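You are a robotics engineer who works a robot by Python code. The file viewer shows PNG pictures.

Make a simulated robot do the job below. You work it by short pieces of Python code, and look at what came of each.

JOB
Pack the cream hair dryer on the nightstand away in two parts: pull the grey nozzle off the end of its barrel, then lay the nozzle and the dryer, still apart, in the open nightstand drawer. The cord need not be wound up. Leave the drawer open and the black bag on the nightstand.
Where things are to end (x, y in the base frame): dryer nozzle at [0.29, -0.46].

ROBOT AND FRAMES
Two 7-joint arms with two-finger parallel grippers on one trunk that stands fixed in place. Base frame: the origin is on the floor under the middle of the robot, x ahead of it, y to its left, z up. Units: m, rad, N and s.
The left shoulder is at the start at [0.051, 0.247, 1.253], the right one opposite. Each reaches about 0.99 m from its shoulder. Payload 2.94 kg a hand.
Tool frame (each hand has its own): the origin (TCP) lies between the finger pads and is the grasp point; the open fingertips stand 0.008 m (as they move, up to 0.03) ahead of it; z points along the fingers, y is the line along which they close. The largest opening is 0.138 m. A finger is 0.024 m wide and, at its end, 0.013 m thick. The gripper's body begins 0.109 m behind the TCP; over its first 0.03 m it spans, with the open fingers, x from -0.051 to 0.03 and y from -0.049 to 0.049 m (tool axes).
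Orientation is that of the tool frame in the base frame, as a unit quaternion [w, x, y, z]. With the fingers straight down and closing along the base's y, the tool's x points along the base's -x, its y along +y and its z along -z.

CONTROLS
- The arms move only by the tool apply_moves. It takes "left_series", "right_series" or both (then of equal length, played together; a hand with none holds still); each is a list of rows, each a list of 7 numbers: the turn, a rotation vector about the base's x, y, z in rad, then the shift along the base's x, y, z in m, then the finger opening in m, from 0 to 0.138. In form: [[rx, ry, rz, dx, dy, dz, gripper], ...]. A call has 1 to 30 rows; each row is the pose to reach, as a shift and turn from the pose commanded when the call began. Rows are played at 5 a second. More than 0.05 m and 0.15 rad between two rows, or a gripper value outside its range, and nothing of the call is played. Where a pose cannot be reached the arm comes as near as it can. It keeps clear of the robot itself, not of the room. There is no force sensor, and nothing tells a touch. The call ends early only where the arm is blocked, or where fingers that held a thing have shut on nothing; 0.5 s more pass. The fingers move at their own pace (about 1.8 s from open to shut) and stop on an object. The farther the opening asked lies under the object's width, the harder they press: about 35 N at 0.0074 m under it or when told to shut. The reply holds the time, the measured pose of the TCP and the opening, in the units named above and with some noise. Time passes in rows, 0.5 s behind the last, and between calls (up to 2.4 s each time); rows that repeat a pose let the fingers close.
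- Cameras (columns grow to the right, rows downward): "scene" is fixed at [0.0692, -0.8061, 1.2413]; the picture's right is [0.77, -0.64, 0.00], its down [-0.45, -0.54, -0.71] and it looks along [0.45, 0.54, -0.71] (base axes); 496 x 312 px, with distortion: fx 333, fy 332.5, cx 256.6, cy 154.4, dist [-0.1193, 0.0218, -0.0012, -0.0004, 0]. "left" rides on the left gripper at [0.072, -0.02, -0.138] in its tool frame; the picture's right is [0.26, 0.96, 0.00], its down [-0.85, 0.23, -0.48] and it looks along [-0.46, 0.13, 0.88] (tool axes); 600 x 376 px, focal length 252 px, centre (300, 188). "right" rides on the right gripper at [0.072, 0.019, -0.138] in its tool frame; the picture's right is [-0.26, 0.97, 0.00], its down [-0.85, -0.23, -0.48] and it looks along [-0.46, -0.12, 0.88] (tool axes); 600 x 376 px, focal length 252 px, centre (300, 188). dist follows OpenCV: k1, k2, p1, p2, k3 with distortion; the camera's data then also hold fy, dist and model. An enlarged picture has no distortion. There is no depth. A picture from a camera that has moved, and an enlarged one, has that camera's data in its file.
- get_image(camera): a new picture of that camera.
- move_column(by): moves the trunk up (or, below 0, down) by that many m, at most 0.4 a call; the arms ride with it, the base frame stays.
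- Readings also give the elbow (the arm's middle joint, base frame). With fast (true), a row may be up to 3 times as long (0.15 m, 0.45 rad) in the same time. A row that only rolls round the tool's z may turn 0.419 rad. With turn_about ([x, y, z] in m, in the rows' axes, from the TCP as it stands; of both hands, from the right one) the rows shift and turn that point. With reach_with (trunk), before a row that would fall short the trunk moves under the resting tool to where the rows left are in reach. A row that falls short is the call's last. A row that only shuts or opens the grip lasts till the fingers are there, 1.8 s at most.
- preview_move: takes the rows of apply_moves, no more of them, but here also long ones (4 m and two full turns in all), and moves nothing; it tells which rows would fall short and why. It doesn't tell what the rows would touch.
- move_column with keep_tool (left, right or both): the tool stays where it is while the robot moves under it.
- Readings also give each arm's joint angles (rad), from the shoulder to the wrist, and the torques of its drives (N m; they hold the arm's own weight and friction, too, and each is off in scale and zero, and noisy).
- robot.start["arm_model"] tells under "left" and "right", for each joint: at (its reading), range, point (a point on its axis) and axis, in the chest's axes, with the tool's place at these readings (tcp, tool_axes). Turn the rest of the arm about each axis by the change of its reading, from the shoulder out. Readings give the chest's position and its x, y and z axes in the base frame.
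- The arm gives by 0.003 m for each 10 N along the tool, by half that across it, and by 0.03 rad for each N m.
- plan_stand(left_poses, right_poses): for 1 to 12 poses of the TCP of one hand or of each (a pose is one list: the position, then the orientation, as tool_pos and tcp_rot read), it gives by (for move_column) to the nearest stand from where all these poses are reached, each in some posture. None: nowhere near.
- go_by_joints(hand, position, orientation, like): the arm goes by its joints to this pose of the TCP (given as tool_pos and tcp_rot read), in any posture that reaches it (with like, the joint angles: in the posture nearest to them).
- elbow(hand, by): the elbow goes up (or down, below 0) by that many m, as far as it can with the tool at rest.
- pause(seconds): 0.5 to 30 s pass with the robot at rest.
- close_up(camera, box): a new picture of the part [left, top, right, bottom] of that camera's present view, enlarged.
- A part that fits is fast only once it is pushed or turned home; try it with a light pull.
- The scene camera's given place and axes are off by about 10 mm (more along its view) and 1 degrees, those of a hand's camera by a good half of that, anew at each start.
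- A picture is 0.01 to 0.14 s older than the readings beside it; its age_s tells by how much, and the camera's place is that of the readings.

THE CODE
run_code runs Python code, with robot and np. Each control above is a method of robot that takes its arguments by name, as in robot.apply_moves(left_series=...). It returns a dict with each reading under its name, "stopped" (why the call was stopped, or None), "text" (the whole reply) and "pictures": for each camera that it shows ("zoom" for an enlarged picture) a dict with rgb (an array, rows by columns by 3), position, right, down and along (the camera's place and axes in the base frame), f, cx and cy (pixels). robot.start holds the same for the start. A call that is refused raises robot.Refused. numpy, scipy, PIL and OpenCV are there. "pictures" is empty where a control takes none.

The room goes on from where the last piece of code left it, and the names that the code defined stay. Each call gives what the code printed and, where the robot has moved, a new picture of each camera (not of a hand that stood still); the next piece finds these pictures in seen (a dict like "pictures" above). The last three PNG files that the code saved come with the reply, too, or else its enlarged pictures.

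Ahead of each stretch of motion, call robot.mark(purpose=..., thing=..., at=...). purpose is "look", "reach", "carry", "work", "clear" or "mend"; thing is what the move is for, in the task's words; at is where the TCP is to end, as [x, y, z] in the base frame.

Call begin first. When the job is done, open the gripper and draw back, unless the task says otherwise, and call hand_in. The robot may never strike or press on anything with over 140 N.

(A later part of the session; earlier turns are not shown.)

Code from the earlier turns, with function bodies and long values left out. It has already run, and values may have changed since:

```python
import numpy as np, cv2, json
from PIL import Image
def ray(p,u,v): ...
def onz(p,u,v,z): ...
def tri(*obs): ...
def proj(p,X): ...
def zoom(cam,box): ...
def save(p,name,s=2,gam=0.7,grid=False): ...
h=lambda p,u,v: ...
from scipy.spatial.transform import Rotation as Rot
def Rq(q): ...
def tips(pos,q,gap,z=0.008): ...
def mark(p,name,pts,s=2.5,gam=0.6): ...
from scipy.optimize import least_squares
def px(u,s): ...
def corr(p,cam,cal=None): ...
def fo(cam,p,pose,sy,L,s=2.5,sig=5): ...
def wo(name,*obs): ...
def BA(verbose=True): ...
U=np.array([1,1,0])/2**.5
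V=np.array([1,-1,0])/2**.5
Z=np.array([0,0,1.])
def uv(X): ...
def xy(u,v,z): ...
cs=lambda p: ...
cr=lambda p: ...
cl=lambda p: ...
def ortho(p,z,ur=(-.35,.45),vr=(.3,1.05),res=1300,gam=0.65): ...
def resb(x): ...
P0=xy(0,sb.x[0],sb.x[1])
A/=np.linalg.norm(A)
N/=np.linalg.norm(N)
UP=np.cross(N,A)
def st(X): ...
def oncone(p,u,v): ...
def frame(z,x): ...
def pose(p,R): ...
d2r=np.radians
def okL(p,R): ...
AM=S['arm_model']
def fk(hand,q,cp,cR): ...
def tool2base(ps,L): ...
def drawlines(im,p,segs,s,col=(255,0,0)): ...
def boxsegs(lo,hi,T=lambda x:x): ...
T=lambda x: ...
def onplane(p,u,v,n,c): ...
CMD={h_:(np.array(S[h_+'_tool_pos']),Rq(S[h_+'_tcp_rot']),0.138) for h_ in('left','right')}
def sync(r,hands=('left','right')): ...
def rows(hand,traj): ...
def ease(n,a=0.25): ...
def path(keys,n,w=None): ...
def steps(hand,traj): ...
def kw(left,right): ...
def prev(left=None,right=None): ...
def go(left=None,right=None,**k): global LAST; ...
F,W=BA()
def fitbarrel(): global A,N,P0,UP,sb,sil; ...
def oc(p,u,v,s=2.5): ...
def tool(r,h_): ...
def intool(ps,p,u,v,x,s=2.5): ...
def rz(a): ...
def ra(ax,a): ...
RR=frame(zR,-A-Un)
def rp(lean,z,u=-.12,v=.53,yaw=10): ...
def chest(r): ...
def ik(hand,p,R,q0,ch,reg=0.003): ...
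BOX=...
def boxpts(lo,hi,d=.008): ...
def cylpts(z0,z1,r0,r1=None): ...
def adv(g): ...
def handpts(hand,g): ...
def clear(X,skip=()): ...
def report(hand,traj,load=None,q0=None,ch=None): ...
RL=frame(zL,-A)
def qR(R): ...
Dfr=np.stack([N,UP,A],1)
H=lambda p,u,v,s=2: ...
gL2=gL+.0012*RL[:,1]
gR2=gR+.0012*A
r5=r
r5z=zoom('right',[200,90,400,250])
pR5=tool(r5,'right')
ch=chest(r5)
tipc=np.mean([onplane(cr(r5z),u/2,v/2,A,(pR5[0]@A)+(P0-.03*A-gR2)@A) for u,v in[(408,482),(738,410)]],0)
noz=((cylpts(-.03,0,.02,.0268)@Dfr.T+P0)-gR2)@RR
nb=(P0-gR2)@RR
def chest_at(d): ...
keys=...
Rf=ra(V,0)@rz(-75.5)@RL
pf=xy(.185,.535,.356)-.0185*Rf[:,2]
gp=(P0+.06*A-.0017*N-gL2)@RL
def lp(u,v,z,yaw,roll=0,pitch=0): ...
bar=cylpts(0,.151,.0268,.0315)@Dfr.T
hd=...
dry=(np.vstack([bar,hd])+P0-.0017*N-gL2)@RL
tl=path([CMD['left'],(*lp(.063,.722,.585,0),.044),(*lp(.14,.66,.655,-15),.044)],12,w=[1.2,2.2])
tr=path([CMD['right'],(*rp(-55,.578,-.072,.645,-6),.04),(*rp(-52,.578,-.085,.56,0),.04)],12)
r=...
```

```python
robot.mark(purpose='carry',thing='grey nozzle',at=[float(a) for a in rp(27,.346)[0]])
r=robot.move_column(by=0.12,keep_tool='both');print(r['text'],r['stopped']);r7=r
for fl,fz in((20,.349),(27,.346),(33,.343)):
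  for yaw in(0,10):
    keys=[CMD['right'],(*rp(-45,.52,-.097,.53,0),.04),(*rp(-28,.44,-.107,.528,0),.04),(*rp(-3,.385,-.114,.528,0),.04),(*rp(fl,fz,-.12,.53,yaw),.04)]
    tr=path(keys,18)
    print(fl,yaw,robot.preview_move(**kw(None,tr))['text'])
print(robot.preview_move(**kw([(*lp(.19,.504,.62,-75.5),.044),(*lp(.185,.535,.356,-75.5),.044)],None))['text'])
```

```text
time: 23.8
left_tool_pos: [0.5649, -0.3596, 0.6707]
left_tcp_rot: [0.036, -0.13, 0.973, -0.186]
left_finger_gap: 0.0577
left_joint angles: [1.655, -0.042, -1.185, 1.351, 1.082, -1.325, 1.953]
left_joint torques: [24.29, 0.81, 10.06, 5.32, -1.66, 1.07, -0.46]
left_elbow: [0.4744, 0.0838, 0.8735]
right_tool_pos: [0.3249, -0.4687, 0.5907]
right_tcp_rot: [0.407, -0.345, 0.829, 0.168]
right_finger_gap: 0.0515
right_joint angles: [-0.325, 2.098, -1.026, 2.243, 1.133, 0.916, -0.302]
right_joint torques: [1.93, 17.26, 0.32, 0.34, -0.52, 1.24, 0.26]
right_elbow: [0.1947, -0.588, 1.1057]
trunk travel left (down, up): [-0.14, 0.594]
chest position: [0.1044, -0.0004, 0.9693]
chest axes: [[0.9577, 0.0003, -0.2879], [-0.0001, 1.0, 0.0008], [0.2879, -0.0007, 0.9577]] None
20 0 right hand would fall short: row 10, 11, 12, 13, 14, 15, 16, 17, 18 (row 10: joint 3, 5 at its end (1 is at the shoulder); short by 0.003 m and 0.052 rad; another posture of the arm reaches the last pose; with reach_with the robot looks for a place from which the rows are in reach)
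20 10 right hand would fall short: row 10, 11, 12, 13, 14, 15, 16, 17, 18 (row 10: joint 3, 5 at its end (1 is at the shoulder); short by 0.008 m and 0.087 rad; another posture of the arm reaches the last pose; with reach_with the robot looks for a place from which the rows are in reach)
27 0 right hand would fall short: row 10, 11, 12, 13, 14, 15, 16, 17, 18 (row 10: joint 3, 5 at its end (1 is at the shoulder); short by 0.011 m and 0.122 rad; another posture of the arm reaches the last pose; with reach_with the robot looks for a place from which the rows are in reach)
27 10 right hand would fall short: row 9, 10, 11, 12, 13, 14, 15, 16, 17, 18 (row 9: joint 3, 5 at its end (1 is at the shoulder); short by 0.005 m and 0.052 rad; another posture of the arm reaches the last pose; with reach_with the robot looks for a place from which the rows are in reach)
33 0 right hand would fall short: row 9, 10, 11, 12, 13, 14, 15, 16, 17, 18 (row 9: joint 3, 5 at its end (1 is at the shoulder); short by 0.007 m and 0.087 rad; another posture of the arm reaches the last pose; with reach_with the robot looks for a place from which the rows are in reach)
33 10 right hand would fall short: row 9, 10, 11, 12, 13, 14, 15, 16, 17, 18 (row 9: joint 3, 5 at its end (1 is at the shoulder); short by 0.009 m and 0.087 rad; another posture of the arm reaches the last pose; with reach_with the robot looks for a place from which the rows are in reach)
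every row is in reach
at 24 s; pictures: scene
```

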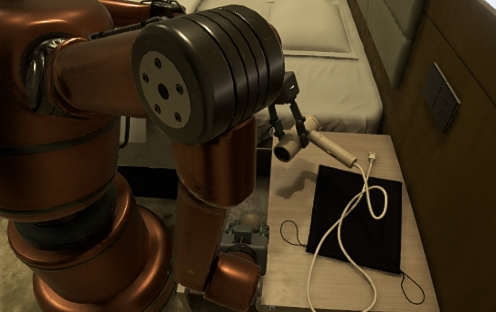

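```python
ch=chest(r7);q7=np.array(r7['right_joint angles'])
def rp2(lean,lv,z,u,v,yaw=0):
    p,R=rp(lean,z,u,v,yaw);R=ra(np.cross(Z,V),lv)@R
    return xy(u,v,z)-.02*R[:,2],R,.04
cands={}
for lv in(10,16,22):
  for l1 in(-38,-30):
    keys=[CMD['right'],rp2(l1,lv*.9,.505,-.10,.505),rp2(-14,lv,.44,-.11,.49),rp2(8,lv*.35,.385,-.117,.512),rp2(28,0,.346,-.12,.53,5)]
    tr=path(keys,18);cands[(lv,l1)]=tr
    print(lv,l1,robot.preview_move(**kw(None,tr))['text'])
report('right',cands[(16,-38)],noz,q7,ch);
```

```text
10 -38 right hand would fall short: row 9, 10, 11, 12, 13, 14, 15, 16, 17, 18 (row 9: joint 1 at its end (1 is at the shoulder); short by 0.016 m and 0.105 rad; another posture of the arm reaches the last pose; with reach_with the robot looks for a place from which the rows are in reach)
10 -30 right hand would fall short: row 9, 10, 11, 12, 13, 14, 15, 16, 17, 18 (row 9: joint 1 at its end (1 is at the shoulder); short by 0.016 m and 0.07 rad; another posture of the arm reaches the last pose; with reach_with the robot looks for a place from which the rows are in reach)
16 -38 every row is in reach
16 -30 every row is in reach
22 -38 every row is in reach
22 -30 every row is in reach
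0 [-0.1016  0.5564  0.5862] hand[top:39 guardR:65 front:121] load[top:42 guardR:132 front:134] q[-0.33  2.09 -1.02  2.24  1.13  0.89 -0.29] e0.000 el[ 0.19 -0.59  1.1 ]
1 [-0.1039  0.5462  0.5746] hand[top:30 guardR:65 front:106] load[top:41 front:118 wallF:121] q[-0.33  2.08 -1.01  2.25  1.12  0.83 -0.26] e0.000 el[ 0.19 -0.59  1.1 ]
2 [-0.1072  0.5318  0.5574] hand[top:29 guardR:68 front:84] load[top:47 front:96 wallF:97] q[-0.34  2.05 -0.98  2.25  1.09  0.73 -0.2 ] e0.000 el[ 0.19 -0.59  1.09]
3 [-0.1105  0.5175  0.5378] hand[top:35 guardR:59 front:62] load[top:59 wallF:72 front:73] q[-0.35  2.02 -0.95  2.24  1.03  0.62 -0.11] e0.000 el[ 0.18 -0.6   1.08]
4 [-0.1124  0.5085  0.5188] hand[top:39 guardR:46 front:47] load[wallF:52 front:59 top:70] q[-0.35  1.97 -0.91  2.21  0.91  0.51  0.05] e0.000 el[ 0.17 -0.61  1.07]
5 [-0.1134  0.5031  0.5017] hand[wallF:32 top:38 front:39] load[wallF:39 front:51 wallR:77] q[-0.33  1.93 -0.88  2.19  0.74  0.38  0.25] e0.000 el[ 0.16 -0.61  1.06]
6 [-0.1142  0.4989  0.486 ] hand[wallF:20 front:32 top:38] load[wallF:31 front:46 wallR:72] q[-0.26  1.89 -0.91  2.16  0.45  0.25  0.54] e0.000 el[ 0.16 -0.61  1.05]
7 [-0.1147  0.4962  0.4711] hand[wallF:17 front:29 top:36] load[wallF:28 front:43 wallR:68] q[ 0.04  1.85 -1.17  2.08 -0.16  0.2   1.15] e0.000 el[ 0.16 -0.62  1.03]
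8 [-0.1148  0.4954  0.4566] hand[wallF:14 front:28 top:32] load[wallF:27 front:42 wallR:65] q[ 0.32  1.81 -1.36  1.99 -0.82  0.25  1.84] e0.000 el[ 0.17 -0.62  1.02]
9 [-0.1148  0.498   0.4423] hand[wallF:16 top:28 front:31] load[wallF:31 front:46 wallR:63] q[ 0.46  1.76 -1.39  1.96 -1.32  0.35  2.38] e0.000 el[ 0.18 -0.62  1.  ]
10 [-0.1146  0.5033  0.4286] hand[wallF:21 top:25 front:36] load[wallF:37 front:52 floor:54] q[ 0.53  1.7  -1.35  1.96 -1.67  0.5   2.75] e0.000 el[ 0.2  -0.62  0.98]
11 [-0.1144  0.5095  0.4153] hand[top:22 wallF:27 front:42] load[floor:42 wallF:45 wallR:59] q[ 0.57  1.64 -1.33  1.96 -1.88  0.66  2.98] e0.000 el[ 0.21 -0.62  0.96]
12 [-0.1142  0.5147  0.4026] hand[top:21 wallF:32 floor:44] load[floor:31 wallF:51 wallR:58] q[ 0.26  1.5  -0.88  1.95 -2.02  0.95  3.  ] e0.000 el[ 0.18 -0.62  0.91]
13 [-0.1135  0.5191  0.3905] hand[top:21 floor:32 wallF:36] load[floor:21 wallF:57 wallR:57] q[ 0.2   1.37 -0.73  1.92 -2.14  1.17  3.  ] e0.000 el[ 0.16 -0.61  0.86]
14 [-0.1126  0.5231  0.3795] hand[top:21 floor:22 wallF:38] load[floor:12 wallR:57 wallF:62] q[ 0.23  1.27 -0.71  1.89 -2.23  1.34  3.  ] e0.000 el[ 0.17 -0.6   0.83]
15 [-0.1116  0.5264  0.371 ] hand[floor:14 top:21 wallF:36] load[floor:6 wallR:56 wallF:66] q[ 0.27  1.21 -0.73  1.85 -2.3   1.44  3.  ] e0.000 el[ 0.17 -0.59  0.8 ]
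16 [-0.1109  0.5285  0.3655] hand[floor:9 top:21 wallF:36] load[floor:2 wallR:55 wallF:69] q[ 0.3   1.17 -0.76  1.83 -2.33  1.5   3.  ] e0.000 el[ 0.18 -0.58  0.79]
17 [-0.1106  0.5292  0.3637] hand[floor:7 top:21 wallF:35] load[floor:1 wallR:54 wallF:70] q[ 0.31  1.16 -0.77  1.82 -2.35  1.52  3.  ] e0.000 el[ 0.18 -0.58  0.79]
at 24 s; pictures: scene
```

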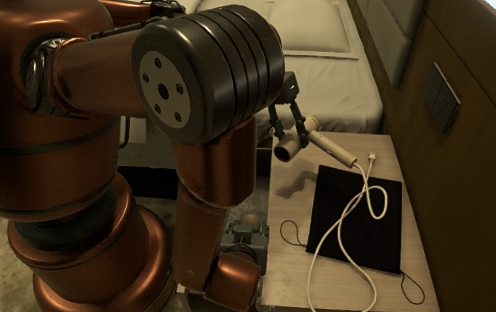

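```python
def sdist(X,names):
    q=np.stack([X@U,X@V,X[:,2]],1);o=[]
    for n in names:
        lo,hi=BOX[n];d=np.maximum(np.array(lo)-q,q-np.array(hi));o.append((np.linalg.norm(np.maximum(d,0),axis=1)+np.minimum(d.max(1),0)).min())
    return np.array(o)
An=A@RR
lo,hi=np.array(AM['right']['range']).T
goal=xy(-.12,.529,.3257)
def fin(q):
    pts,R=fk('right',q,*ch);b=pts[-1]+R@nb;a=R@An
    return np.r_[100*(b-goal-.005*Z),20*(R[2,1]),20*(R[2,2]+np.cos(d2r(29))),5*(R[:,2]@V-.03),.3*(q-q7)*[1,1,1,1,1,.1,1]]
q0=q7.copy();q0[5]=-1.;q0[4]=.5;q0[6]=.6
qf=least_squares(fin,q0,bounds=(lo,hi)).x;print(qf)
for f in np.linspace(0,1,11):
    q=q7+f*(qf-q7);pts,R=fk('right',q,*ch)
    print(round(f,1),uv(pts[-1]),'z',uv(R[:,2]),'y',uv(R[:,1]),clear(handpts('right',.052)@R.T+pts[-1]),'|',clear(noz@R.T+pts[-1]),uv(pts[3]))
```

```text
[-0.4939  1.2961 -0.4898  1.9435  0.8583 -0.0837 -0.3086]
0.0 [-0.1008  0.5608  0.5917] z [ 0.7887  0.0012 -0.6148] y [-0.0002 -1.     -0.0021] top:45 guardR:66 front:128 | top:44 guardR:134 wallR:139 [-0.2782  0.5537  1.1071]
0.1 [-0.0998  0.5504  0.563 ] z [ 0.7719 -0.0291 -0.6351] y [-0.0259 -0.9996  0.0143] top:19 guardR:48 front:103 | top:32 front:117 wallF:118 [-0.297   0.5512  1.0844]
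0.2 [-0.0991  0.5416  0.5356] z [ 0.7531 -0.0509 -0.656 ] y [-0.0462 -0.9987  0.0246] top:9 guardR:40 front:81 | top:33 wallF:94 front:98 [-0.315   0.5464  1.0616]
0.3 [-0.0989  0.5346  0.5095] z [ 0.7322 -0.0645 -0.678 ] y [-0.0605 -0.9978  0.0296] top:13 guardR:40 wallF:63 | top:41 wallF:77 front:87 [-0.332   0.5392  1.0389]
0.4 [-0.0996  0.5295  0.4845] z [ 0.709  -0.07   -0.7017] y [-0.0684 -0.9972  0.0304] top:16 guardR:27 wallF:48 | top:52 wallF:67 front:82 [-0.3481  0.5298  1.0162]
0.5 [-0.1015  0.5263  0.4605] z [ 0.683  -0.0679 -0.7273] y [-0.0694 -0.9972  0.028 ] top:12 guardR:14 wallF:43 | wallF:64 top:67 front:79 [-0.3631  0.5182  0.9939]
0.6 [-0.105   0.5248  0.4375] z [ 0.6536 -0.0591 -0.7546] y [-0.0634 -0.9978  0.0233] guardR:2 top:13 wallR:36 | wallF:62 floor:67 front:77 [-0.3768  0.5045  0.9721]
0.7 [-0.1107  0.5248  0.4154] z [ 0.6199 -0.0447 -0.7834] y [-0.0502 -0.9986  0.0173] guardR:-3 top:14 wallR:18 | floor:44 wallF:63 front:78 [-0.3892  0.4889  0.9508]
0.8 [-0.1189  0.5257  0.3944] z [ 0.5813 -0.0263 -0.8133] y [-0.0299 -0.9995  0.011 ] guardR:-1 wallR:2 top:16 | floor:22 wallF:64 wallR:72 [-0.4003  0.4715  0.9303]
0.9 [-0.13    0.5271  0.3743] z [ 0.5368 -0.0055 -0.8437] y [-0.0025 -1.      0.005 ] wallR:-8 guardR:2 floor:18 | floor:1 wallR:59 wallF:67 [-0.4098  0.4523  0.9105]
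1.0 [-0.1444  0.5283  0.3553] z [ 0.486   0.0155 -0.8739] y [ 0.0318 -0.9995 -0.    ] wallR:-8 floor:-1 guardR:4 | floor:-13 wallR:43 wallF:69 [-0.4178  0.4316  0.8917]
at 24 s; pictures: none, as the robot has not moved
```

```python
def fin(q,q5):
    pts,R=fk('right',q,*ch);b=pts[-1]+R@nb
    return np.r_[100*(b-goal-.005*Z),20*(R[2,1]),20*(R[:,2]@U+np.sin(d2r(28))),3*(R[:,2]@V-.03),3*(q[4]-q5)]
for q5 in(1.,.5,0,-.5):
    q0=q7.copy();q0[5]=-1.;q0[4]=q5;q0[6]=1-q5
    s=least_squares(fin,q0,bounds=(lo,hi),args=(q5,));qf=s.x;print('q5',q5,qf,s.cost)
    for f in np.linspace(0.2,1,5):
        q=q7+f*(qf-q7);pts,R=fk('right',q,*ch)
        print('  ',round(f,1),uv(pts[-1]),'z',uv(R[:,2]),'y',uv(R[:,1]),clear(handpts('right',.052)@R.T+pts[-1]),uv(pts[3]))
```

```text
q5 1.0 [ 1.3475  1.2    -2.359   2.0763  0.9561 -0.8857  0.7806] 0.03494548577290782
   0.2 [-0.12    0.5238  0.5066] z [ 0.6596 -0.086  -0.7467] y [ 0.129  -0.9657  0.2253] top:23 guardR:25 wallF:53 [-0.3187  0.5458  1.0556]
   0.4 [-0.1133  0.4665  0.4273] z [ 0.4869 -0.2641 -0.8326] y [ 0.2173 -0.8866  0.4084] wallF:-7 front:-2 wallR:22 [-0.321  0.558  0.989]
   0.6 [-0.1053  0.4212  0.3716] z [ 0.2158 -0.4168 -0.883 ] y [ 0.2626 -0.8462  0.4637] front:-8 wallF:-6 floor:2 [-0.2812  0.5864  0.9308]
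   0.8 [-0.1114  0.4322  0.3462] z [-0.1467 -0.378  -0.9141] y [ 0.2421 -0.9097  0.3374] floor:-13 front:-9 wallF:-7 [-0.2057  0.6204  0.9012]
   1.0 [-0.1124  0.5298  0.3645] z [-0.4711 -0.0455 -0.881 ] y [ 0.096  -0.9954  0.    ] top:7 floor:8 wallF:45 [-0.1086  0.6459  0.9125]
q5 0.5 [ 0.0328  0.9098 -0.6015  2.0423  0.5    -1.7526 -0.0599] 1.76087631730496e-27
   0.2 [-0.1018  0.5094  0.4873] z [ 0.6084 -0.161  -0.7772] y [-0.1311 -0.9862  0.1017] top:32 wallF:33 front:41 [-0.3286  0.5425  1.038 ]
   0.4 [-0.1039  0.488   0.4068] z [ 0.3701 -0.2101 -0.905 ] y [-0.2113 -0.9676  0.1383] wallF:4 front:19 top:25 [-0.3585  0.5246  0.959 ]
   0.6 [-0.1055  0.4963  0.3552] z [ 0.1017 -0.148  -0.9838] y [-0.2256 -0.9666  0.1221] floor:-5 wallR:8 wallF:11 [-0.3658  0.5012  0.8757]
   0.8 [-0.1079  0.5179  0.3402] z [-0.1818 -0.0377 -0.9827] y [-0.1728 -0.9825  0.0697] floor:-13 top:18 wallR:28 [-0.3504  0.4728  0.794 ]
   1.0 [-0.1126  0.5285  0.3645] z [-0.4695  0.03   -0.8825] y [-0.0638 -0.998  -0.    ] floor:8 top:21 wallF:37 [-0.3138  0.4399  0.72  ]
q5 0 [-0.0767  0.367  -0.1611  1.9414  0.     -1.9081 -0.6372] 2.4837909103512696e-26
   0.2 [-0.0615  0.5011  0.4805] z [ 0.6724 -0.1732 -0.7197] y [-0.2743 -0.9614 -0.0249] wallF:23 top:30 front:31 [-0.3472  0.5327  1.0047]
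   0.4 [-0.0235  0.5066  0.3992] z [ 0.5112 -0.112  -0.8522] y [-0.4368 -0.8878 -0.1453] wallR:13 top:16 wallF:22 [-0.3794  0.4903  0.8919]
   0.6 [-0.0107  0.5573  0.3546] z [ 0.283   0.1018 -0.9538] y [-0.4602 -0.858  -0.2281] floor:-9 top:-2 wallR:46 [-0.3719  0.4311  0.7825]
   0.8 [-0.0486  0.5872  0.3459] z [-0.074   0.2276 -0.971 ] y [-0.344  -0.9197 -0.1893] floor:-13 top:-10 wallR:58 [-0.327   0.3604  0.6899]
   1.0 [-0.1126  0.5285  0.3645] z [-0.4695  0.03   -0.8825] y [-0.0638 -0.998   0.    ] floor:8 top:21 wallF:37 [-0.2516  0.2839  0.6258]
q5 -0.5 [ 0.0359 -0.1244  0.2724  1.8506 -0.5    -1.7686 -1.1787] 8.0311314473285205e-22
   0.2 [0.0026 0.513  0.4999] z [ 0.7814 -0.1569 -0.604 ] y [-0.3609 -0.9032 -0.2323] top:26 wallF:40 front:44 [-0.3588  0.5242  0.973 ]
   0.4 [0.0926 0.5713 0.4553] z [ 0.739   0.0553 -0.6715] y [-0.4635 -0.6816 -0.5662] top:-11 floor:83 wallF:89 [-0.3763  0.4634  0.8279]
   0.6 [0.0952 0.6829 0.4441] z [ 0.5113  0.4571 -0.7278] y [-0.4601 -0.5697 -0.6811] top:-11 floor:70 wallR:137 [-0.3302  0.3807  0.7009]
   0.8 [-0.015   0.7034  0.4111] z [-0.0141  0.5592 -0.829 ] y [-0.3815 -0.7694 -0.5125] top:-11 floor:39 wallR:99 [-0.2331  0.2861  0.6176]
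   1.0 [-0.1126  0.5285  0.3645] z [-0.4695  0.03   -0.8825] y [-0.0638 -0.998   0.    ] floor:8 top:21 wallF:37 [-0.1074  0.19    0.5956]
at 24 s; pictures: none, as the robot has not moved
```

```python
def rod(a,t):
    K=np.array([[0,-a[2],a[1]],[a[2],0,-a[0]],[-a[1],a[0],0]]);return np.eye(3)+np.sin(t)*K+(1-np.cos(t))*K@K
MM={h_:{k:np.array(v,float) for k,v in AM[h_].items()} for h_ in AM}
def fkj(hand,q,cp,cR):
    m=MM[hand];R=cR.copy();t=cp.copy();P=[];Ax=[]
    for i in range(7):
        p=m['point'][i];a=m['axis'][i];P.append(R@p+t);Ax.append(R@a);Ri=rod(a,q[i]-m['at'][i]);t=R@(p-Ri@p)+t;R=R@Ri
    e=R@m['tcp']+t;P=np.array(P);Ax=np.array(Ax)
    return e,R@m['tool_axes'].T,np.vstack([np.cross(Ax,e-P).T,.3*Ax.T])
def follow(hand,traj,q,ch):
    Q=[q]
    for p,R,g in traj:
        for k in (.34,.5,1,1):
            e,Rr,J=fkj(hand,q,*ch);E=R@Rr.T
            err=np.r_[p-e,.15*np.array([E[2,1]-E[1,2],E[0,2]-E[2,0],E[1,0]-E[0,1]])]
            q=q+k*J.T@np.linalg.solve(J@J.T+1e-5*np.eye(6),err)
        Q.append(q)
    return np.array(Q)
HP=handpts('right',.056)
out=[]
for lv in(4,8,11,14):
  for yw in(0,-8,-16):
    for lv2 in(0,4,8):
      def k(l,lv,z,u,v,yw):
          p,R,g=rp2(l,lv,z,u,v);R=ra(R[:,2],-yw)@R;return p,R,g
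      keys=[CMD['right'],k(-36,lv*.8,.495,-.10,.527-lv*.0014,yw*.6),k(-16,lv,.425,-.108,.527-lv*.002,yw),k(7,lv2,.378,-.115,.527-lv2*.0025,yw),rp2(28,0,.348,-.12,.529,5)]
      tr=path(keys,18);Q=follow('right',tr,q7,ch)
      out.append((np.linalg.norm(np.diff(Q,axis=0),axis=1).sum(),lv,yw,lv2,Q,tr,keys))
out.sort(key=lambda t:t[0])
for o in out[:8]: print(round(o[0],2),o[1:4],np.round(o[4][-1],2),np.abs(np.diff(o[4],axis=0)).max().round(2),robot.preview_move(**kw(None,o[5]))['text'][:90])
print(uv(out[0][5][9][1][:,1]));print(np.round(out[0][4],2))
report('right',out[0][5],noz)
```

```text
3.4 (11, -16, 0) [ 0.29  1.18 -1.01  2.09  0.68 -1.54  0.21] 0.27 every row is in reach
3.64 (11, -8, 4) [ 0.33  1.2  -1.06  2.1   0.7  -1.52  0.23] 0.51 every row is in reach
4.04 (14, -16, 8) [ 1.05  1.28 -2.    2.12  0.81 -1.14  0.58] 0.67 every row is in reach
4.17 (14, -8, 8) [ 1.19  1.25 -2.18  2.12  0.82 -1.06  0.65] 0.68 every row is in reach
4.42 (11, -8, 8) [ 0.54  1.27 -1.34  2.11  0.76 -1.4   0.35] 0.89 every row is in reach
4.44 (14, 0, 8) [ 1.37  1.16 -2.43  2.11  0.82 -0.93  0.77] 0.7 every row is in reach
4.64 (11, 0, 0) [ 0.34  1.2  -1.08  2.1   0.7  -1.51  0.24] 0.69 every row is in reach
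4.78 (14, -8, 4) [ 1.47  1.09 -2.58  2.1   0.81 -0.83  0.86] 0.7 every row is in reach
[ 0.296  -0.9466  0.1276]
[[-0.32  2.1  -1.03  2.24  1.13  0.92 -0.3 ]
 [-0.33  2.09 -1.02  2.25  1.14  0.89 -0.29]
 [-0.33  2.08 -1.01  2.26  1.15  0.82 -0.28]
 [-0.33  2.06 -0.99  2.28  1.18  0.72 -0.24]
 [-0.32  2.02 -0.96  2.29  1.21  0.59 -0.19]
 [-0.31  1.98 -0.92  2.28  1.21  0.44 -0.11]
 [-0.27  1.93 -0.87  2.27  1.22  0.25 -0.04]
 [-0.2   1.87 -0.88  2.29  1.16  0.05  0.09]
 [-0.34  1.76 -0.66  2.25  0.89 -0.2   0.36]
 [-0.3   1.67 -0.64  2.25  0.83 -0.41  0.42]
 [-0.23  1.58 -0.65  2.26  0.74 -0.64  0.48]
 [-0.14  1.49 -0.69  2.26  0.67 -0.87  0.51]
 [-0.05  1.41 -0.75  2.25  0.63 -1.06  0.52]
 [ 0.03  1.34 -0.81  2.23  0.62 -1.21  0.49]
 [ 0.12  1.28 -0.87  2.19  0.63 -1.33  0.43]
 [ 0.19  1.24 -0.93  2.16  0.65 -1.42  0.36]
 [ 0.24  1.2  -0.97  2.12  0.67 -1.49  0.28]
 [ 0.28  1.18 -1.    2.1   0.68 -1.53  0.23]
 [ 0.29  1.18 -1.01  2.09  0.68 -1.54  0.21]]
0 [-0.1015  0.5567  0.5862] hand[top:39 guardR:65 front:122] load[top:41 guardR:132 front:134]
1 [-0.1037  0.5473  0.5743] hand[top:29 guardR:68 front:107] load[top:39 front:119 wallF:122]
2 [-0.1068  0.5343  0.5565] hand[top:27 guardR:74 front:87] load[top:42 front:99 wallF:100]
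3 [-0.1098  0.5217  0.535 ] hand[top:31 guardR:58 front:66] load[top:52 wallF:75 front:79]
4 [-0.1117  0.5143  0.5127] hand[top:33 guardR:44 wallF:48] load[wallF:57 top:61 front:67]
5 [-0.1126  0.5116  0.4899] hand[top:31 guardR:35 wallF:35] load[wallF:49 front:64 top:69]
6 [-0.1132  0.5096  0.4673] hand[wallF:29 top:30 guardR:35] load[wallF:46 front:61 wallR:72]
7 [-0.1135  0.5087  0.4478] hand[wallF:25 top:25 front:40] load[wallF:45 front:60 wallR:68]
8 [-0.1135  0.5106  0.4325] hand[top:17 wallF:27 front:42] load[wallF:48 floor:57 front:63]
9 [-0.1132  0.5167  0.4193] hand[top:13 wallF:32 front:47] load[floor:44 wallF:56 wallR:64]
10 [-0.1129  0.5235  0.4078] hand[top:12 wallF:39 floor:52] load[floor:34 wallR:62 wallF:65]
11 [-0.1126  0.527   0.3979] hand[top:14 floor:41 wallF:43] load[floor:25 wallR:60 wallF:70]
12 [-0.1122  0.5275  0.3889] hand[top:17 floor:30 wallF:42] load[floor:18 wallR:59 wallF:71]
13 [-0.1118  0.5278  0.3807] hand[top:19 floor:21 wallF:42] load[floor:12 wallR:58 wallF:70]
14 [-0.1114  0.528   0.3739] hand[floor:15 top:22 wallF:39] load[floor:7 wallR:58 wallF:70]
15 [-0.111   0.5282  0.3692] hand[floor:11 top:24 wallF:37] load[floor:5 wallR:56 wallF:69]
16 [-0.1107  0.5282  0.3665] hand[floor:10 top:23 wallF:35] load[floor:3 wallR:55 wallF:69]
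17 [-0.1106  0.5282  0.3657] hand[floor:9 top:22 wallF:34] load[floor:3 wallR:54 wallF:69]
at 24 s; pictures: scene
```

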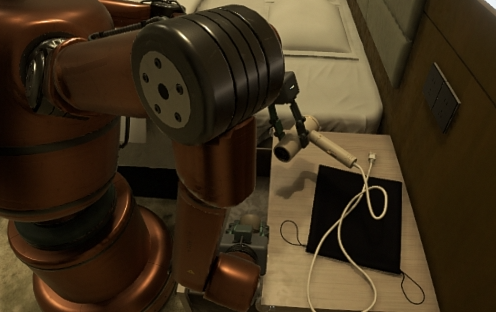

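```python
def kk(l,lv,z,u,v,yw,g=.04):
    p,R,_=rp2(l,lv,z,u,v);R=ra(R[:,2],-yw)@R;return p,R,g
keysR=[CMD['right'],kk(-36,9,.495,-.10,.511,-10),kk(-16,11,.425,-.108,.502,-16),kk(7,0,.378,-.115,.518,-16),rp2(31,0,.3448,-.12,.53,5)]
tr=path(keysR,19);Q=follow('right',tr,q7,ch);print(np.abs(np.diff(Q,axis=0)).max(),Q[-1])
report('right',tr[6:],noz)
r=prev(None,tr)
if 'every row' in r['text']:
    robot.mark(purpose='carry',thing='grey nozzle',at=[float(a) for a in tr[-1][0]])
    r=go(None,tr);r8=r
    r8z=zoom('right',[190,80,410,260]);save(r8z,'a.png',s=2,gam=.5)
```

```text
0.5246830000745041 [ 0.3175  1.1359 -1.0243  2.0558  0.6943 -1.6064  0.2056]
0 [-0.113   0.5078  0.4739] hand[wallF:30 top:32 guardR:35] load[wallF:45 front:60 wallR:73]
1 [-0.1134  0.506   0.4535] hand[wallF:22 top:30 front:37] load[wallF:42 front:57 wallR:69]
2 [-0.1135  0.506   0.4375] hand[top:22 wallF:22 front:37] load[wallF:43 front:58 floor:62]
3 [-0.1133  0.5086  0.4241] hand[top:19 wallF:24 front:39] load[wallF:47 floor:49 front:62]
4 [-0.1131  0.5126  0.4124] hand[top:21 wallF:28 front:43] load[floor:38 wallF:53 wallR:62]
5 [-0.1127  0.5166  0.4021] hand[top:22 wallF:32 front:46] load[floor:29 wallF:59 wallR:61]
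6 [-0.1124  0.5195  0.3928] hand[top:23 wallF:34 floor:35] load[floor:21 wallR:59 wallF:63]
7 [-0.1119  0.522   0.3842] hand[top:23 floor:25 wallF:36] load[floor:14 wallR:59 wallF:65]
8 [-0.1113  0.5244  0.3763] hand[floor:17 top:24 wallF:36] load[floor:9 wallR:58 wallF:67]
9 [-0.1107  0.5264  0.3699] hand[floor:11 top:25 wallF:36] load[floor:5 wallR:57 wallF:68]
10 [-0.1102  0.5279  0.3654] hand[floor:8 top:25 wallF:36] load[floor:2 wallR:55 wallF:69]
11 [-0.1099  0.5288  0.3628] hand[floor:6 top:23 wallF:35] load[floor:1 wallR:54 wallF:69]
12 [-0.1097  0.5291  0.3619] hand[floor:6 top:22 wallF:35] load[floor:1 wallR:53 wallF:70]
right 19 [0.024 0.126]
every row is in reach
time: 28.8
left_tool_pos: [0.5639, -0.3606, 0.6712]
left_tcp_rot: [0.036, -0.131, 0.973, -0.185]
left_finger_gap: 0.0577
left_joint angles: [1.656, -0.042, -1.185, 1.351, 1.082, -1.326, 1.953]
left_joint torques: [23.99, 0.57, 10.54, 6.11, -1.72, 1.24, -0.48]
left_elbow: [0.4759, 0.0819, 0.8767]
right_tool_pos: [0.2962, -0.452, 0.3628]
right_tcp_rot: [-0.242, -0.408, 0.873, -0.113]
right_finger_gap: 0.0514
right_joint angles: [0.253, 1.094, -0.932, 2.053, 0.66, -1.655, 0.154]
right_joint torques: [5.43, 15.42, 5.88, 5.31, -1.02, -0.67, 0.19]
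right_elbow: [0.1594, -0.5653, 0.7651]
right joints allow a turn about the tool's z of: [4.014, -3.491]
trunk travel left (down, up): [-0.14, 0.594]
chest position: [0.1042, -0.0003, 0.9696]
chest axes: [[0.9578, 0.0002, -0.2874], [0.0, 1.0, 0.0007], [0.2874, -0.0006, 0.9578]]
right err [-0.0003 -0.0003  0.0009] [ 0.0003 -0.0001  0.0017]
at 29 s; pictures: scene, right, a.png
```

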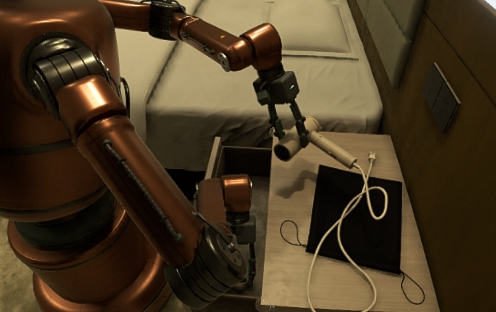

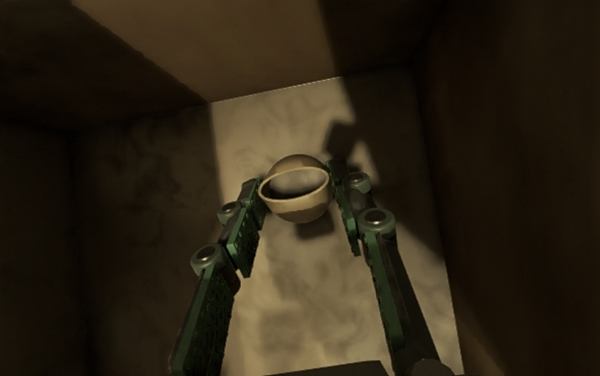

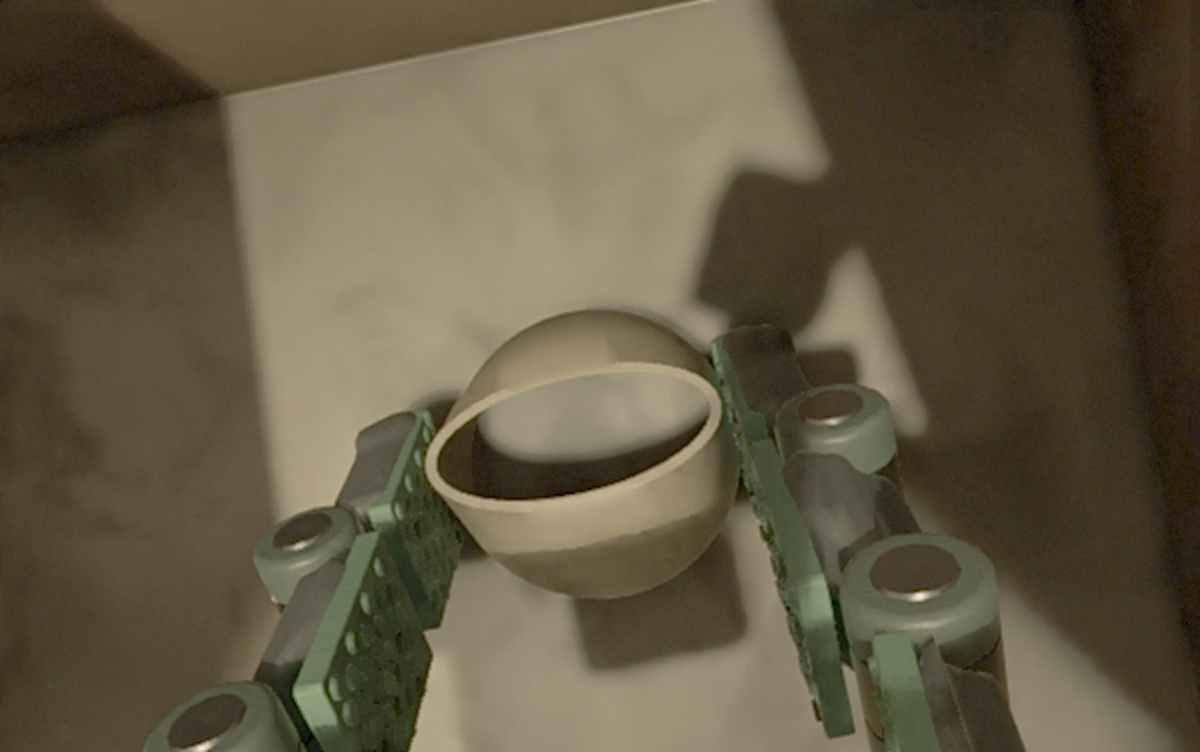

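```python
p8=cr(seen['right'])
print('side line',uv(onplane(cr(r8z),230/2,96/2,U,-.198)),uv(onplane(cr(r8z),700/2,3/2,U,-.198)),'front line',uv(onplane(p8,456.5,325,V,.4335)),uv(onplane(p8,464,370,V,.4335)))
ps=tool(r8,'right');print('base centre',ps[0]+ps[1]@nb)
q8=np.array(r8['right_joint angles'])
keysO=[(CMD['right'][0],CMD['right'][1],.07),kk(20,0,.385,-.112,.522,-8,.07),kk(-8,8,.47,-.125,.508,-14,.07),kk(-20,6,.58,-.17,.52,-8,.07),kk(-20,0,.67,-.25,.54,0,.07)]
tro=[(CMD['right'][0],CMD['right'][1],.07)]+path(keysO,15)
Q=follow('right',tro,q8,ch);print(np.round(Q,2))
report('right',tro)
r=prev(None,tro)
```

```text
side line [-0.198   0.5878  0.3371] [-0.198   0.4984  0.3371] front line [-0.013   0.4335  0.3331] [0.0171 0.4335 0.333 ]
base centre [ 0.2903 -0.459   0.3294]
[[ 0.25  1.09 -0.93  2.05  0.66 -1.66  0.15]
 [ 0.25  1.09 -0.93  2.05  0.66 -1.65  0.15]
 [ 0.24  1.1  -0.92  2.06  0.66 -1.64  0.18]
 [ 0.2   1.13 -0.87  2.11  0.67 -1.62  0.23]
 [ 0.14  1.18 -0.8   2.18  0.69 -1.56  0.3 ]
 [ 0.05  1.25 -0.72  2.26  0.71 -1.46  0.36]
 [-0.08  1.35 -0.6   2.32  0.75 -1.29  0.37]
 [-0.26  1.48 -0.46  2.36  0.83 -1.04  0.36]
 [-0.53  1.64 -0.27  2.37  0.89 -0.73  0.35]
 [-1.05  1.75  0.16  2.37  0.91 -0.46  0.34]
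 [-1.35  1.58  0.53  2.4   1.17 -0.46 -0.02]
 [-1.51  1.43  0.78  2.42  1.51 -0.48 -0.42]
 [-1.54  1.29  0.92  2.43  1.73 -0.59 -0.68]
 [-1.55  1.16  1.02  2.42  1.86 -0.69 -0.88]
 [-1.55  1.06  1.1   2.4   1.94 -0.79 -1.02]
 [-1.55  1.    1.14  2.38  1.97 -0.84 -1.11]
 [-1.55  0.99  1.16  2.37  1.98 -0.85 -1.13]]
0 [-0.1097  0.5291  0.3619] hand[floor:7 top:22 wallF:33]
1 [-0.1088  0.5285  0.3654] hand[floor:10 top:23 wallF:33]
2 [-0.1069  0.5266  0.3754] hand[floor:19 top:24 wallF:32]
3 [-0.1055  0.524   0.3908] hand[top:22 wallF:30 floor:34]
4 [-0.1053  0.5211  0.4093] hand[top:21 wallF:27 front:42]
5 [-0.1081  0.5176  0.4278] hand[top:22 wallF:24 front:39]
6 [-0.1135  0.5141  0.447 ] hand[top:20 wallF:20 front:35]
7 [-0.1209  0.5116  0.4687] hand[top:21 wallF:23 front:33]
8 [-0.1294  0.5108  0.4945] hand[top:24 wallF:28 front:35]
9 [-0.1431  0.5135  0.5306] hand[top:27 front:48 wallR:52]
10 [-0.162   0.5183  0.5719] hand[top:42 guardR:52 wallR:77]
11 [-0.1831  0.5234  0.6084] hand[guardR:57 top:63 front:110]
12 [-0.2075  0.5289  0.6404] hand[guardR:74 top:91 front:140]
13 [-0.232   0.5344  0.6664] hand[guardR:100 top:117 front:164]
14 [-0.2502  0.5385  0.6831] hand[guardR:118 top:134 front:182]
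15 [-0.2568  0.54    0.6888] hand[guardR:125 top:141 front:188]
right 16 [0.046 0.142]
every row is in reach
at 29 s; pictures: scene
```

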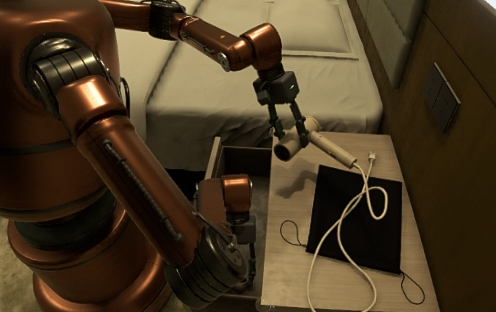

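```python
out=[]
for lv in(8,11,14):
  for le in(-28,-34,-40):
    for yw in(-10,-16):
        keysO=[(CMD['right'][0],CMD['right'][1],.07),kk(16,0,.385,-.112,.52,yw*.7,.07),kk(-14,lv,.455,-.118,.522-lv*.0015,yw,.07),kk(le+4,lv,.55,-.15,.515,yw*.6,.07),kk(le,lv*.6,.65,-.21,.53,0,.07)]
        t=[(CMD['right'][0],CMD['right'][1],.07)]+path(keysO,17);Q=follow('right',t,q8,ch)
        out.append((np.linalg.norm(np.diff(Q,axis=0),axis=1).sum(),lv,le,yw,Q,t,min((Q-lo).min(),(hi-Q).min())))
out.sort(key=lambda t:t[0])
for o in out[:8]: print(round(o[0],2),o[1:4],np.round(o[4][-1],2),np.abs(np.diff(o[4],axis=0)).max().round(2),round(o[6],2))
tro=[o for o in out if o[6]>.1][0][5]
report('right',tro)
mc=min(sdist(handpts('right',.07)@R.T+p,[n for n in BOX if n!='floor']).min() for p,R,g in tro)
r=prev(None,tro)
if 'every row' in r['text'] and mc>.014:
    robot.mark(purpose='clear',thing='grey nozzle',at=[float(a) for a in tro[-1][0]])
    r=go(None,tro);r9=r
    s9=zoom('scene',[170,110,470,312]);save(s9,'a.png',s=2.5,gam=.6)
```

```text
4.02 (14, -28, -10) [-0.49  2.54 -1.26  2.32  1.01  1.02 -0.13] 0.37 0.03
4.17 (14, -34, -10) [-0.64  2.5  -1.19  2.26  1.04  1.19 -0.19] 0.52 0.07
4.27 (14, -28, -16) [-0.53  2.55 -1.24  2.32  1.03  1.04 -0.14] 0.48 0.02
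4.35 (14, -34, -16) [-0.61  2.49 -1.21  2.26  1.03  1.17 -0.18] 0.58 0.08
4.38 (14, -40, -10) [-0.75  2.43 -1.13  2.2   1.04  1.32 -0.21] 0.6 0.13
4.42 (8, -40, -10) [-2.14  1.42  0.85  2.08  0.33  0.77  0.34] 0.52 -0.99
4.47 (14, -40, -16) [-0.74  2.43 -1.14  2.2   1.03  1.31 -0.21] 0.55 0.14
4.74 (8, -40, -16) [-2.29  1.45  0.93  2.09  0.45  0.79  0.24] 0.87 -1.14
0 [-0.1097  0.5291  0.3619] hand[floor:7 top:22 wallF:33]
1 [-0.1092  0.5285  0.3648] hand[floor:10 top:23 wallF:33]
2 [-0.1081  0.5267  0.3728] hand[floor:17 top:25 wallF:32]
3 [-0.107   0.5241  0.3848] hand[top:25 floor:28 wallF:29]
4 [-0.1065  0.5211  0.3992] hand[top:24 wallF:27 front:42]
5 [-0.1069  0.5178  0.4135] hand[top:23 wallF:24 front:39]
6 [-0.1089  0.5139  0.4264] hand[wallF:20 top:22 front:35]
7 [-0.1122  0.5102  0.4392] hand[wallF:17 top:23 front:32]
8 [-0.1166  0.5072  0.4532] hand[wallF:14 top:22 front:29]
9 [-0.1217  0.5057  0.4699] hand[wallF:18 top:22 front:28]
10 [-0.1288  0.507   0.4917] hand[top:22 wallF:25 front:34]
11 [-0.1403  0.5113  0.5196] hand[top:25 front:42 guardR:45]
12 [-0.1544  0.5166  0.5505] hand[top:30 guardR:43 wallR:64]
13 [-0.17    0.5211  0.5815] hand[top:45 guardR:49 wallR:84]
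14 [-0.1884  0.5253  0.6128] hand[guardR:62 top:64 wallR:112]
15 [-0.2059  0.5289  0.64  ] hand[guardR:76 top:88 wallR:140]
16 [-0.2184  0.5314  0.6586] hand[guardR:91 top:106 wallR:160]
17 [-0.2229  0.5322  0.6652] hand[guardR:97 top:113 front:166]
right 18 [0.036 0.145]
every row is in reach
time: 33.4
left_tool_pos: [0.5635, -0.3611, 0.6713]
left_tcp_rot: [0.037, -0.131, 0.973, -0.185]
left_finger_gap: 0.0577
left_joint angles: [1.656, -0.044, -1.185, 1.349, 1.082, -1.328, 1.953]
left_joint torques: [23.69, 1.6, 10.74, 6.11, -1.94, 1.12, -0.34]
left_elbow: [0.4759, 0.0819, 0.8767]
right_tool_pos: [0.218, -0.5353, 0.6658]
right_tcp_rot: [0.289, -0.334, 0.876, 0.194]
right_finger_gap: 0.0699
right_joint angles: [-0.597, 2.402, -1.222, 2.194, 0.979, 1.25, -0.168]
right_joint torques: [2.46, 12.26, -4.13, -1.98, -0.02, 0.96, 0.23]
right_elbow: [0.2707, -0.533, 1.156]
right joints allow a turn about the tool's z of: [3.316, -2.967]
trunk travel left (down, up): [-0.14, 0.594]
chest position: [0.1041, -0.0006, 0.9694]
chest axes: [[0.9578, 0.0002, -0.2875], [0.0001, 1.0, 0.001], [0.2875, -0.0009, 0.9578]]
right err [-0.0008 -0.0014  0.0006] [ 0.0006  0.0005 -0.0032]
at 34 s; pictures: scene, right, a.png
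```

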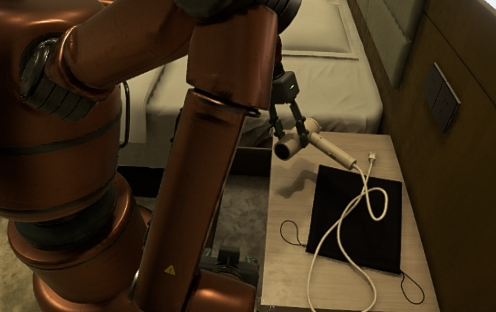

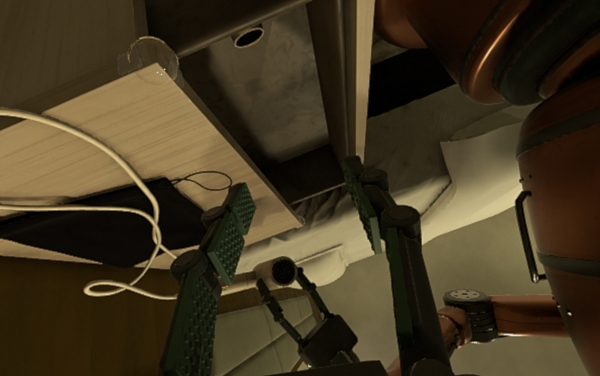

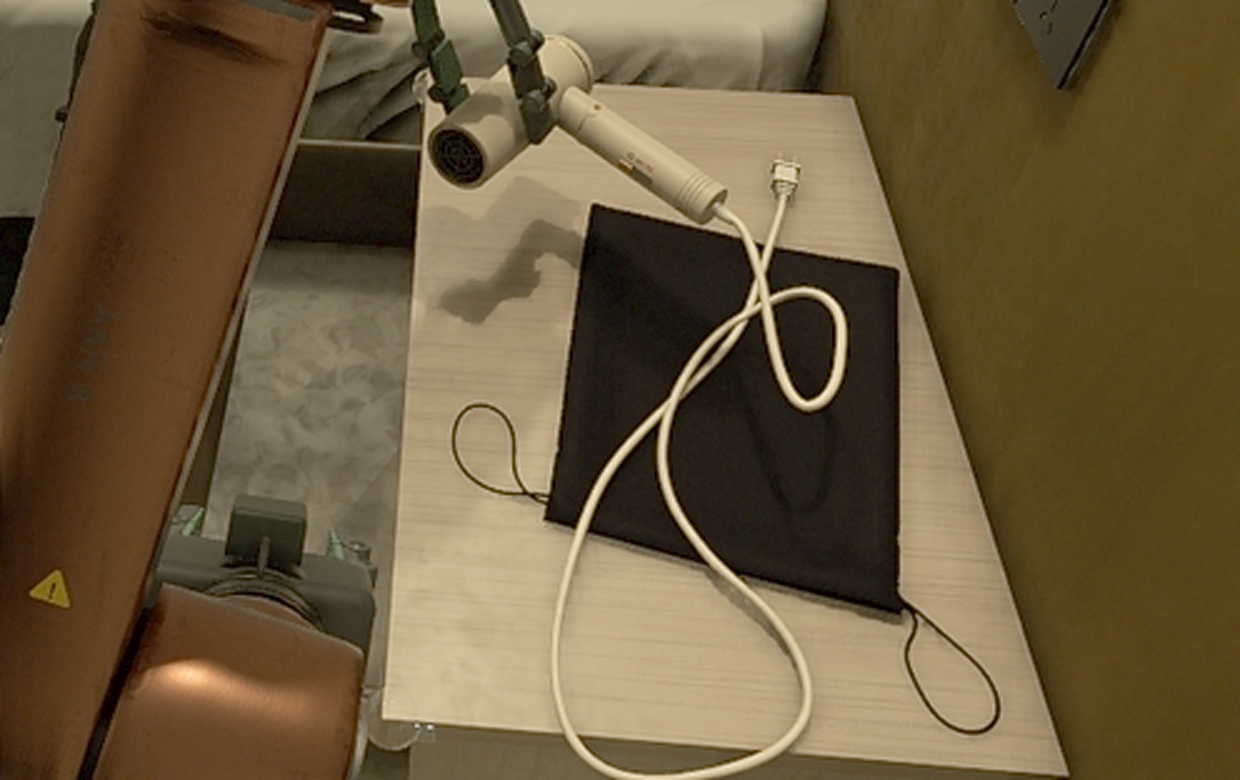

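```python
ch=chest(r9);ps=tool(r9,'left')
l9=robot.get_image(camera='left')['pictures']['left'];r9z=zoom('right',[200,10,300,80])
print('nozzle tip',onz(cr(seen['right']),249,37,.356))
def dots(p,X,name,s=2.5,gam=.6):
    im=save(p,name,s=s,gam=gam)
    for u,v in proj(p,X):
        if abs(u)<1e4 and abs(v)<1e4: cv2.circle(im,(int(u*s),int(v*s)),1,(255,0,0),-1)
    Image.fromarray(im).save(name)
dots(cl(l9),dry@ps[1].T+ps[0],'a.png',2);dots(cs(s9),dry@ps[1].T+ps[0],'b.png',2)
HL=handpts('left',.058);names=[n for n in BOX if n!='floor']
for z in(.56,.53,.50,.47,.44,.41,.38,.356):
    row=[]
    for pit in(0,10,20):
        best=[]
        for v in np.arange(.48,.57,.004):
            p,R=lp(.19,v,z,-75.5,0,pit);best.append((sdist(np.vstack([HL,dry])@R.T+p,names).min(),v))
        b=max(best);row.append(f'pit{pit}: {b[0]*1000:.0f}mm v={b[1]:.3f}')
    print(z,row)
```

```text
nozzle tip [ 0.2847 -0.4625  0.356 ]
0.56 ['pit0: 30mm v=0.480', 'pit10: 34mm v=0.480', 'pit20: 35mm v=0.480']
0.53 ['pit0: 16mm v=0.492', 'pit10: 23mm v=0.484', 'pit20: 26mm v=0.480']
0.5 ['pit0: 9mm v=0.496', 'pit10: 10mm v=0.492', 'pit20: 9mm v=0.492']
0.47 ['pit0: 7mm v=0.500', 'pit10: 10mm v=0.508', 'pit20: 21mm v=0.520']
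0.44 ['pit0: 23mm v=0.556', 'pit10: 22mm v=0.520', 'pit20: 9mm v=0.508']
0.41 ['pit0: 27mm v=0.524', 'pit10: 15mm v=0.516', 'pit20: 5mm v=0.504']
0.38 ['pit0: 19mm v=0.524', 'pit10: 15mm v=0.512', 'pit20: -1mm v=0.500']
0.356 ['pit0: 9mm v=0.540', 'pit10: 6mm v=0.516', 'pit20: -3mm v=0.496']
at 34 s; pictures: a.png, b.png
```

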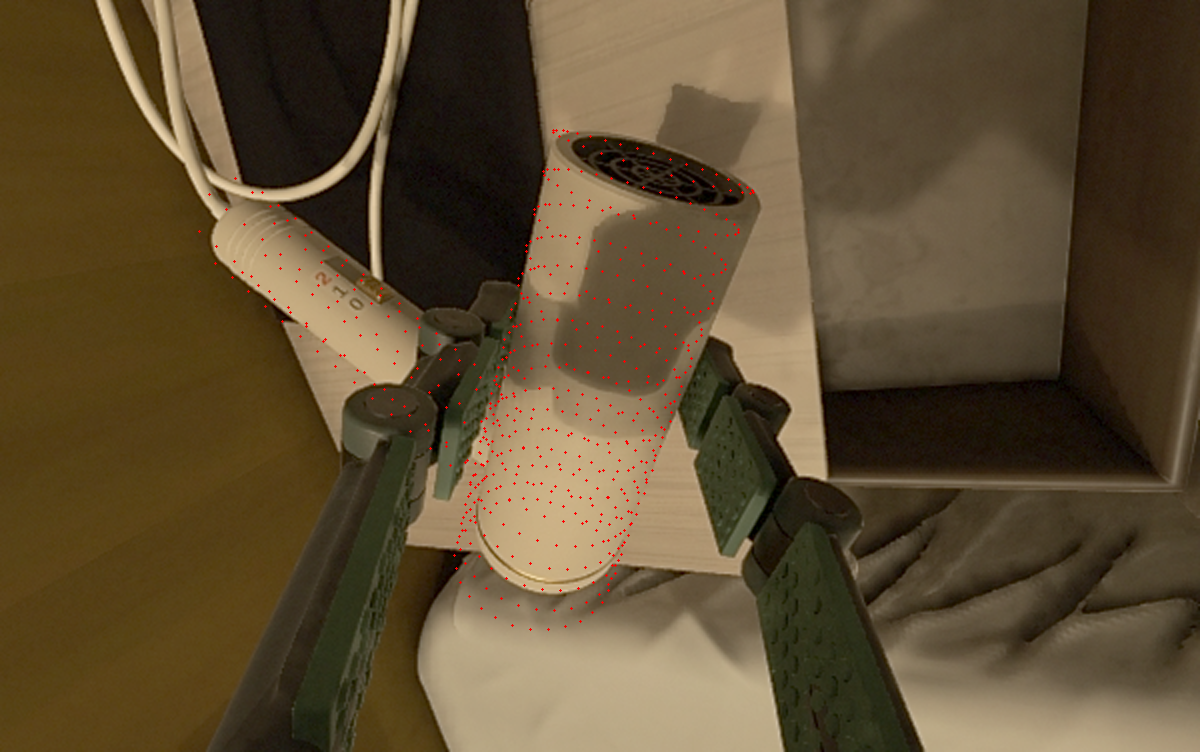

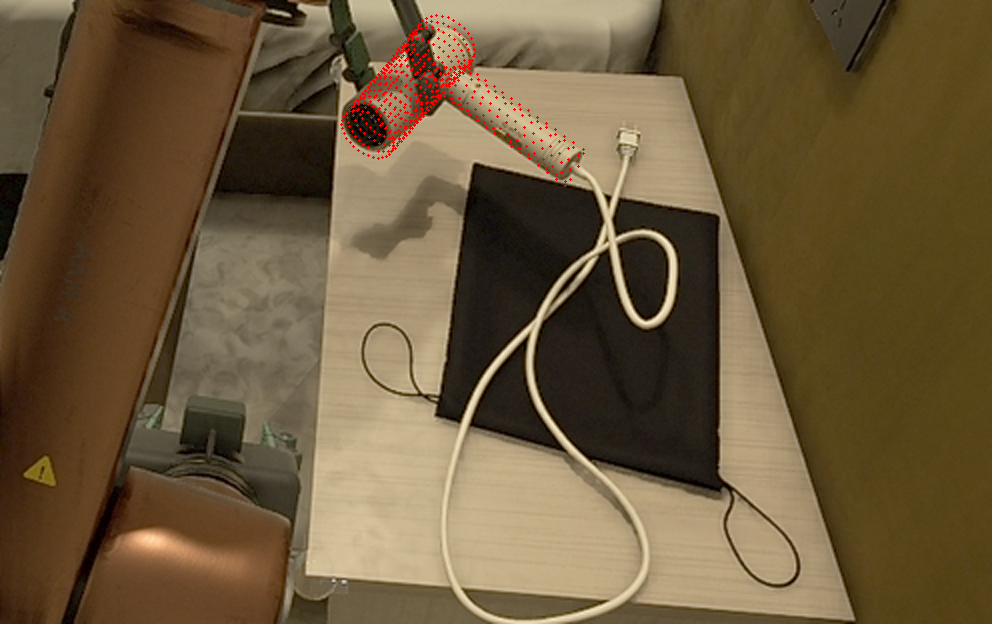

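```python
def d2t(X): return (np.asarray(X)-.0017*N-gL2)@RL   # start-pose base coordinates -> nominal left tool coordinates
def ring(s,r): return d2t(np.array([P0+s*A+r*(np.cos(a)*N+np.sin(a)*UP) for a in np.linspace(0,2*np.pi,720)]))
RF,RG=ring(0,.0266),ring(.1415,.0312)
def mv(X,x): return (np.atleast_2d(X)-gp)@Rot.from_rotvec(x[:3]).as_matrix().T+gp+x[3:]
def fit_inhand(ps,obs,x0=np.zeros(6)):
    def f(x):
        r=[]
        for p,s,kind,L in obs:
            for u,v in L:
                X={'front':RF,'gold':RG}.get(kind)
                if X is None:
                    r+=list((proj(p,mv(d2t(W[kind]),x)@ps[1].T+ps[0])[0]-[px(u,s),px(v,s)])*252/p['f'])
                else:
                    q=proj(p,mv(X,x)@ps[1].T+ps[0]);d=np.array([px(u,s),px(v,s)])-q;i=np.linalg.norm(d,axis=1)[:-1].argmin();t=q[i+1]-q[i];t/=np.linalg.norm(t);r.append((d[i,0]*t[1]-d[i,1]*t[0])*252/p['f'])
        return np.r_[r,x[3:]/.004,x[2]/.03]
    s=least_squares(f,x0,x_scale=[.1]*3+[.005]*3,diff_step=None);print('deg',np.degrees(s.x[:3]),'mm',s.x[3:]*1000,'rms',np.sqrt(np.mean(s.fun**2)));return s.x
pl=cl(l9)
x9=fit_inhand(ps,[(pl,2,'front',[(553,145),(580,132),(660,143),(730,172),(760,207),(735,222),(650,208),(585,180)]),(pl,2,'gold',[(550,583),(505,563),(595,571)]),(pl,2,'l2',[(322,276)]),(pl,2,'l0',[(356,303)]),(cs(s9),2.5,'dot',[(597,106)])])
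dots(pl,mv(dry,x9)@ps[1].T+ps[0],'a.png',2)
r9d=zoom('right',[190,230,350,330]);dots(cr(r9d),mv(dry,x9)@ps[1].T+ps[0],'b.png',2)
s9h=zoom('scene',[250,55,340,170]);dots(cs(s9h),HL@ps[1].T+ps[0],'c.png',3)
```

```text
deg [ 1.5496 10.3718 -1.0831] mm [-0.4638  1.8663  1.1575] rms 0.5272673619977446
at 34 s; pictures: a.png, b.png, c.png
```

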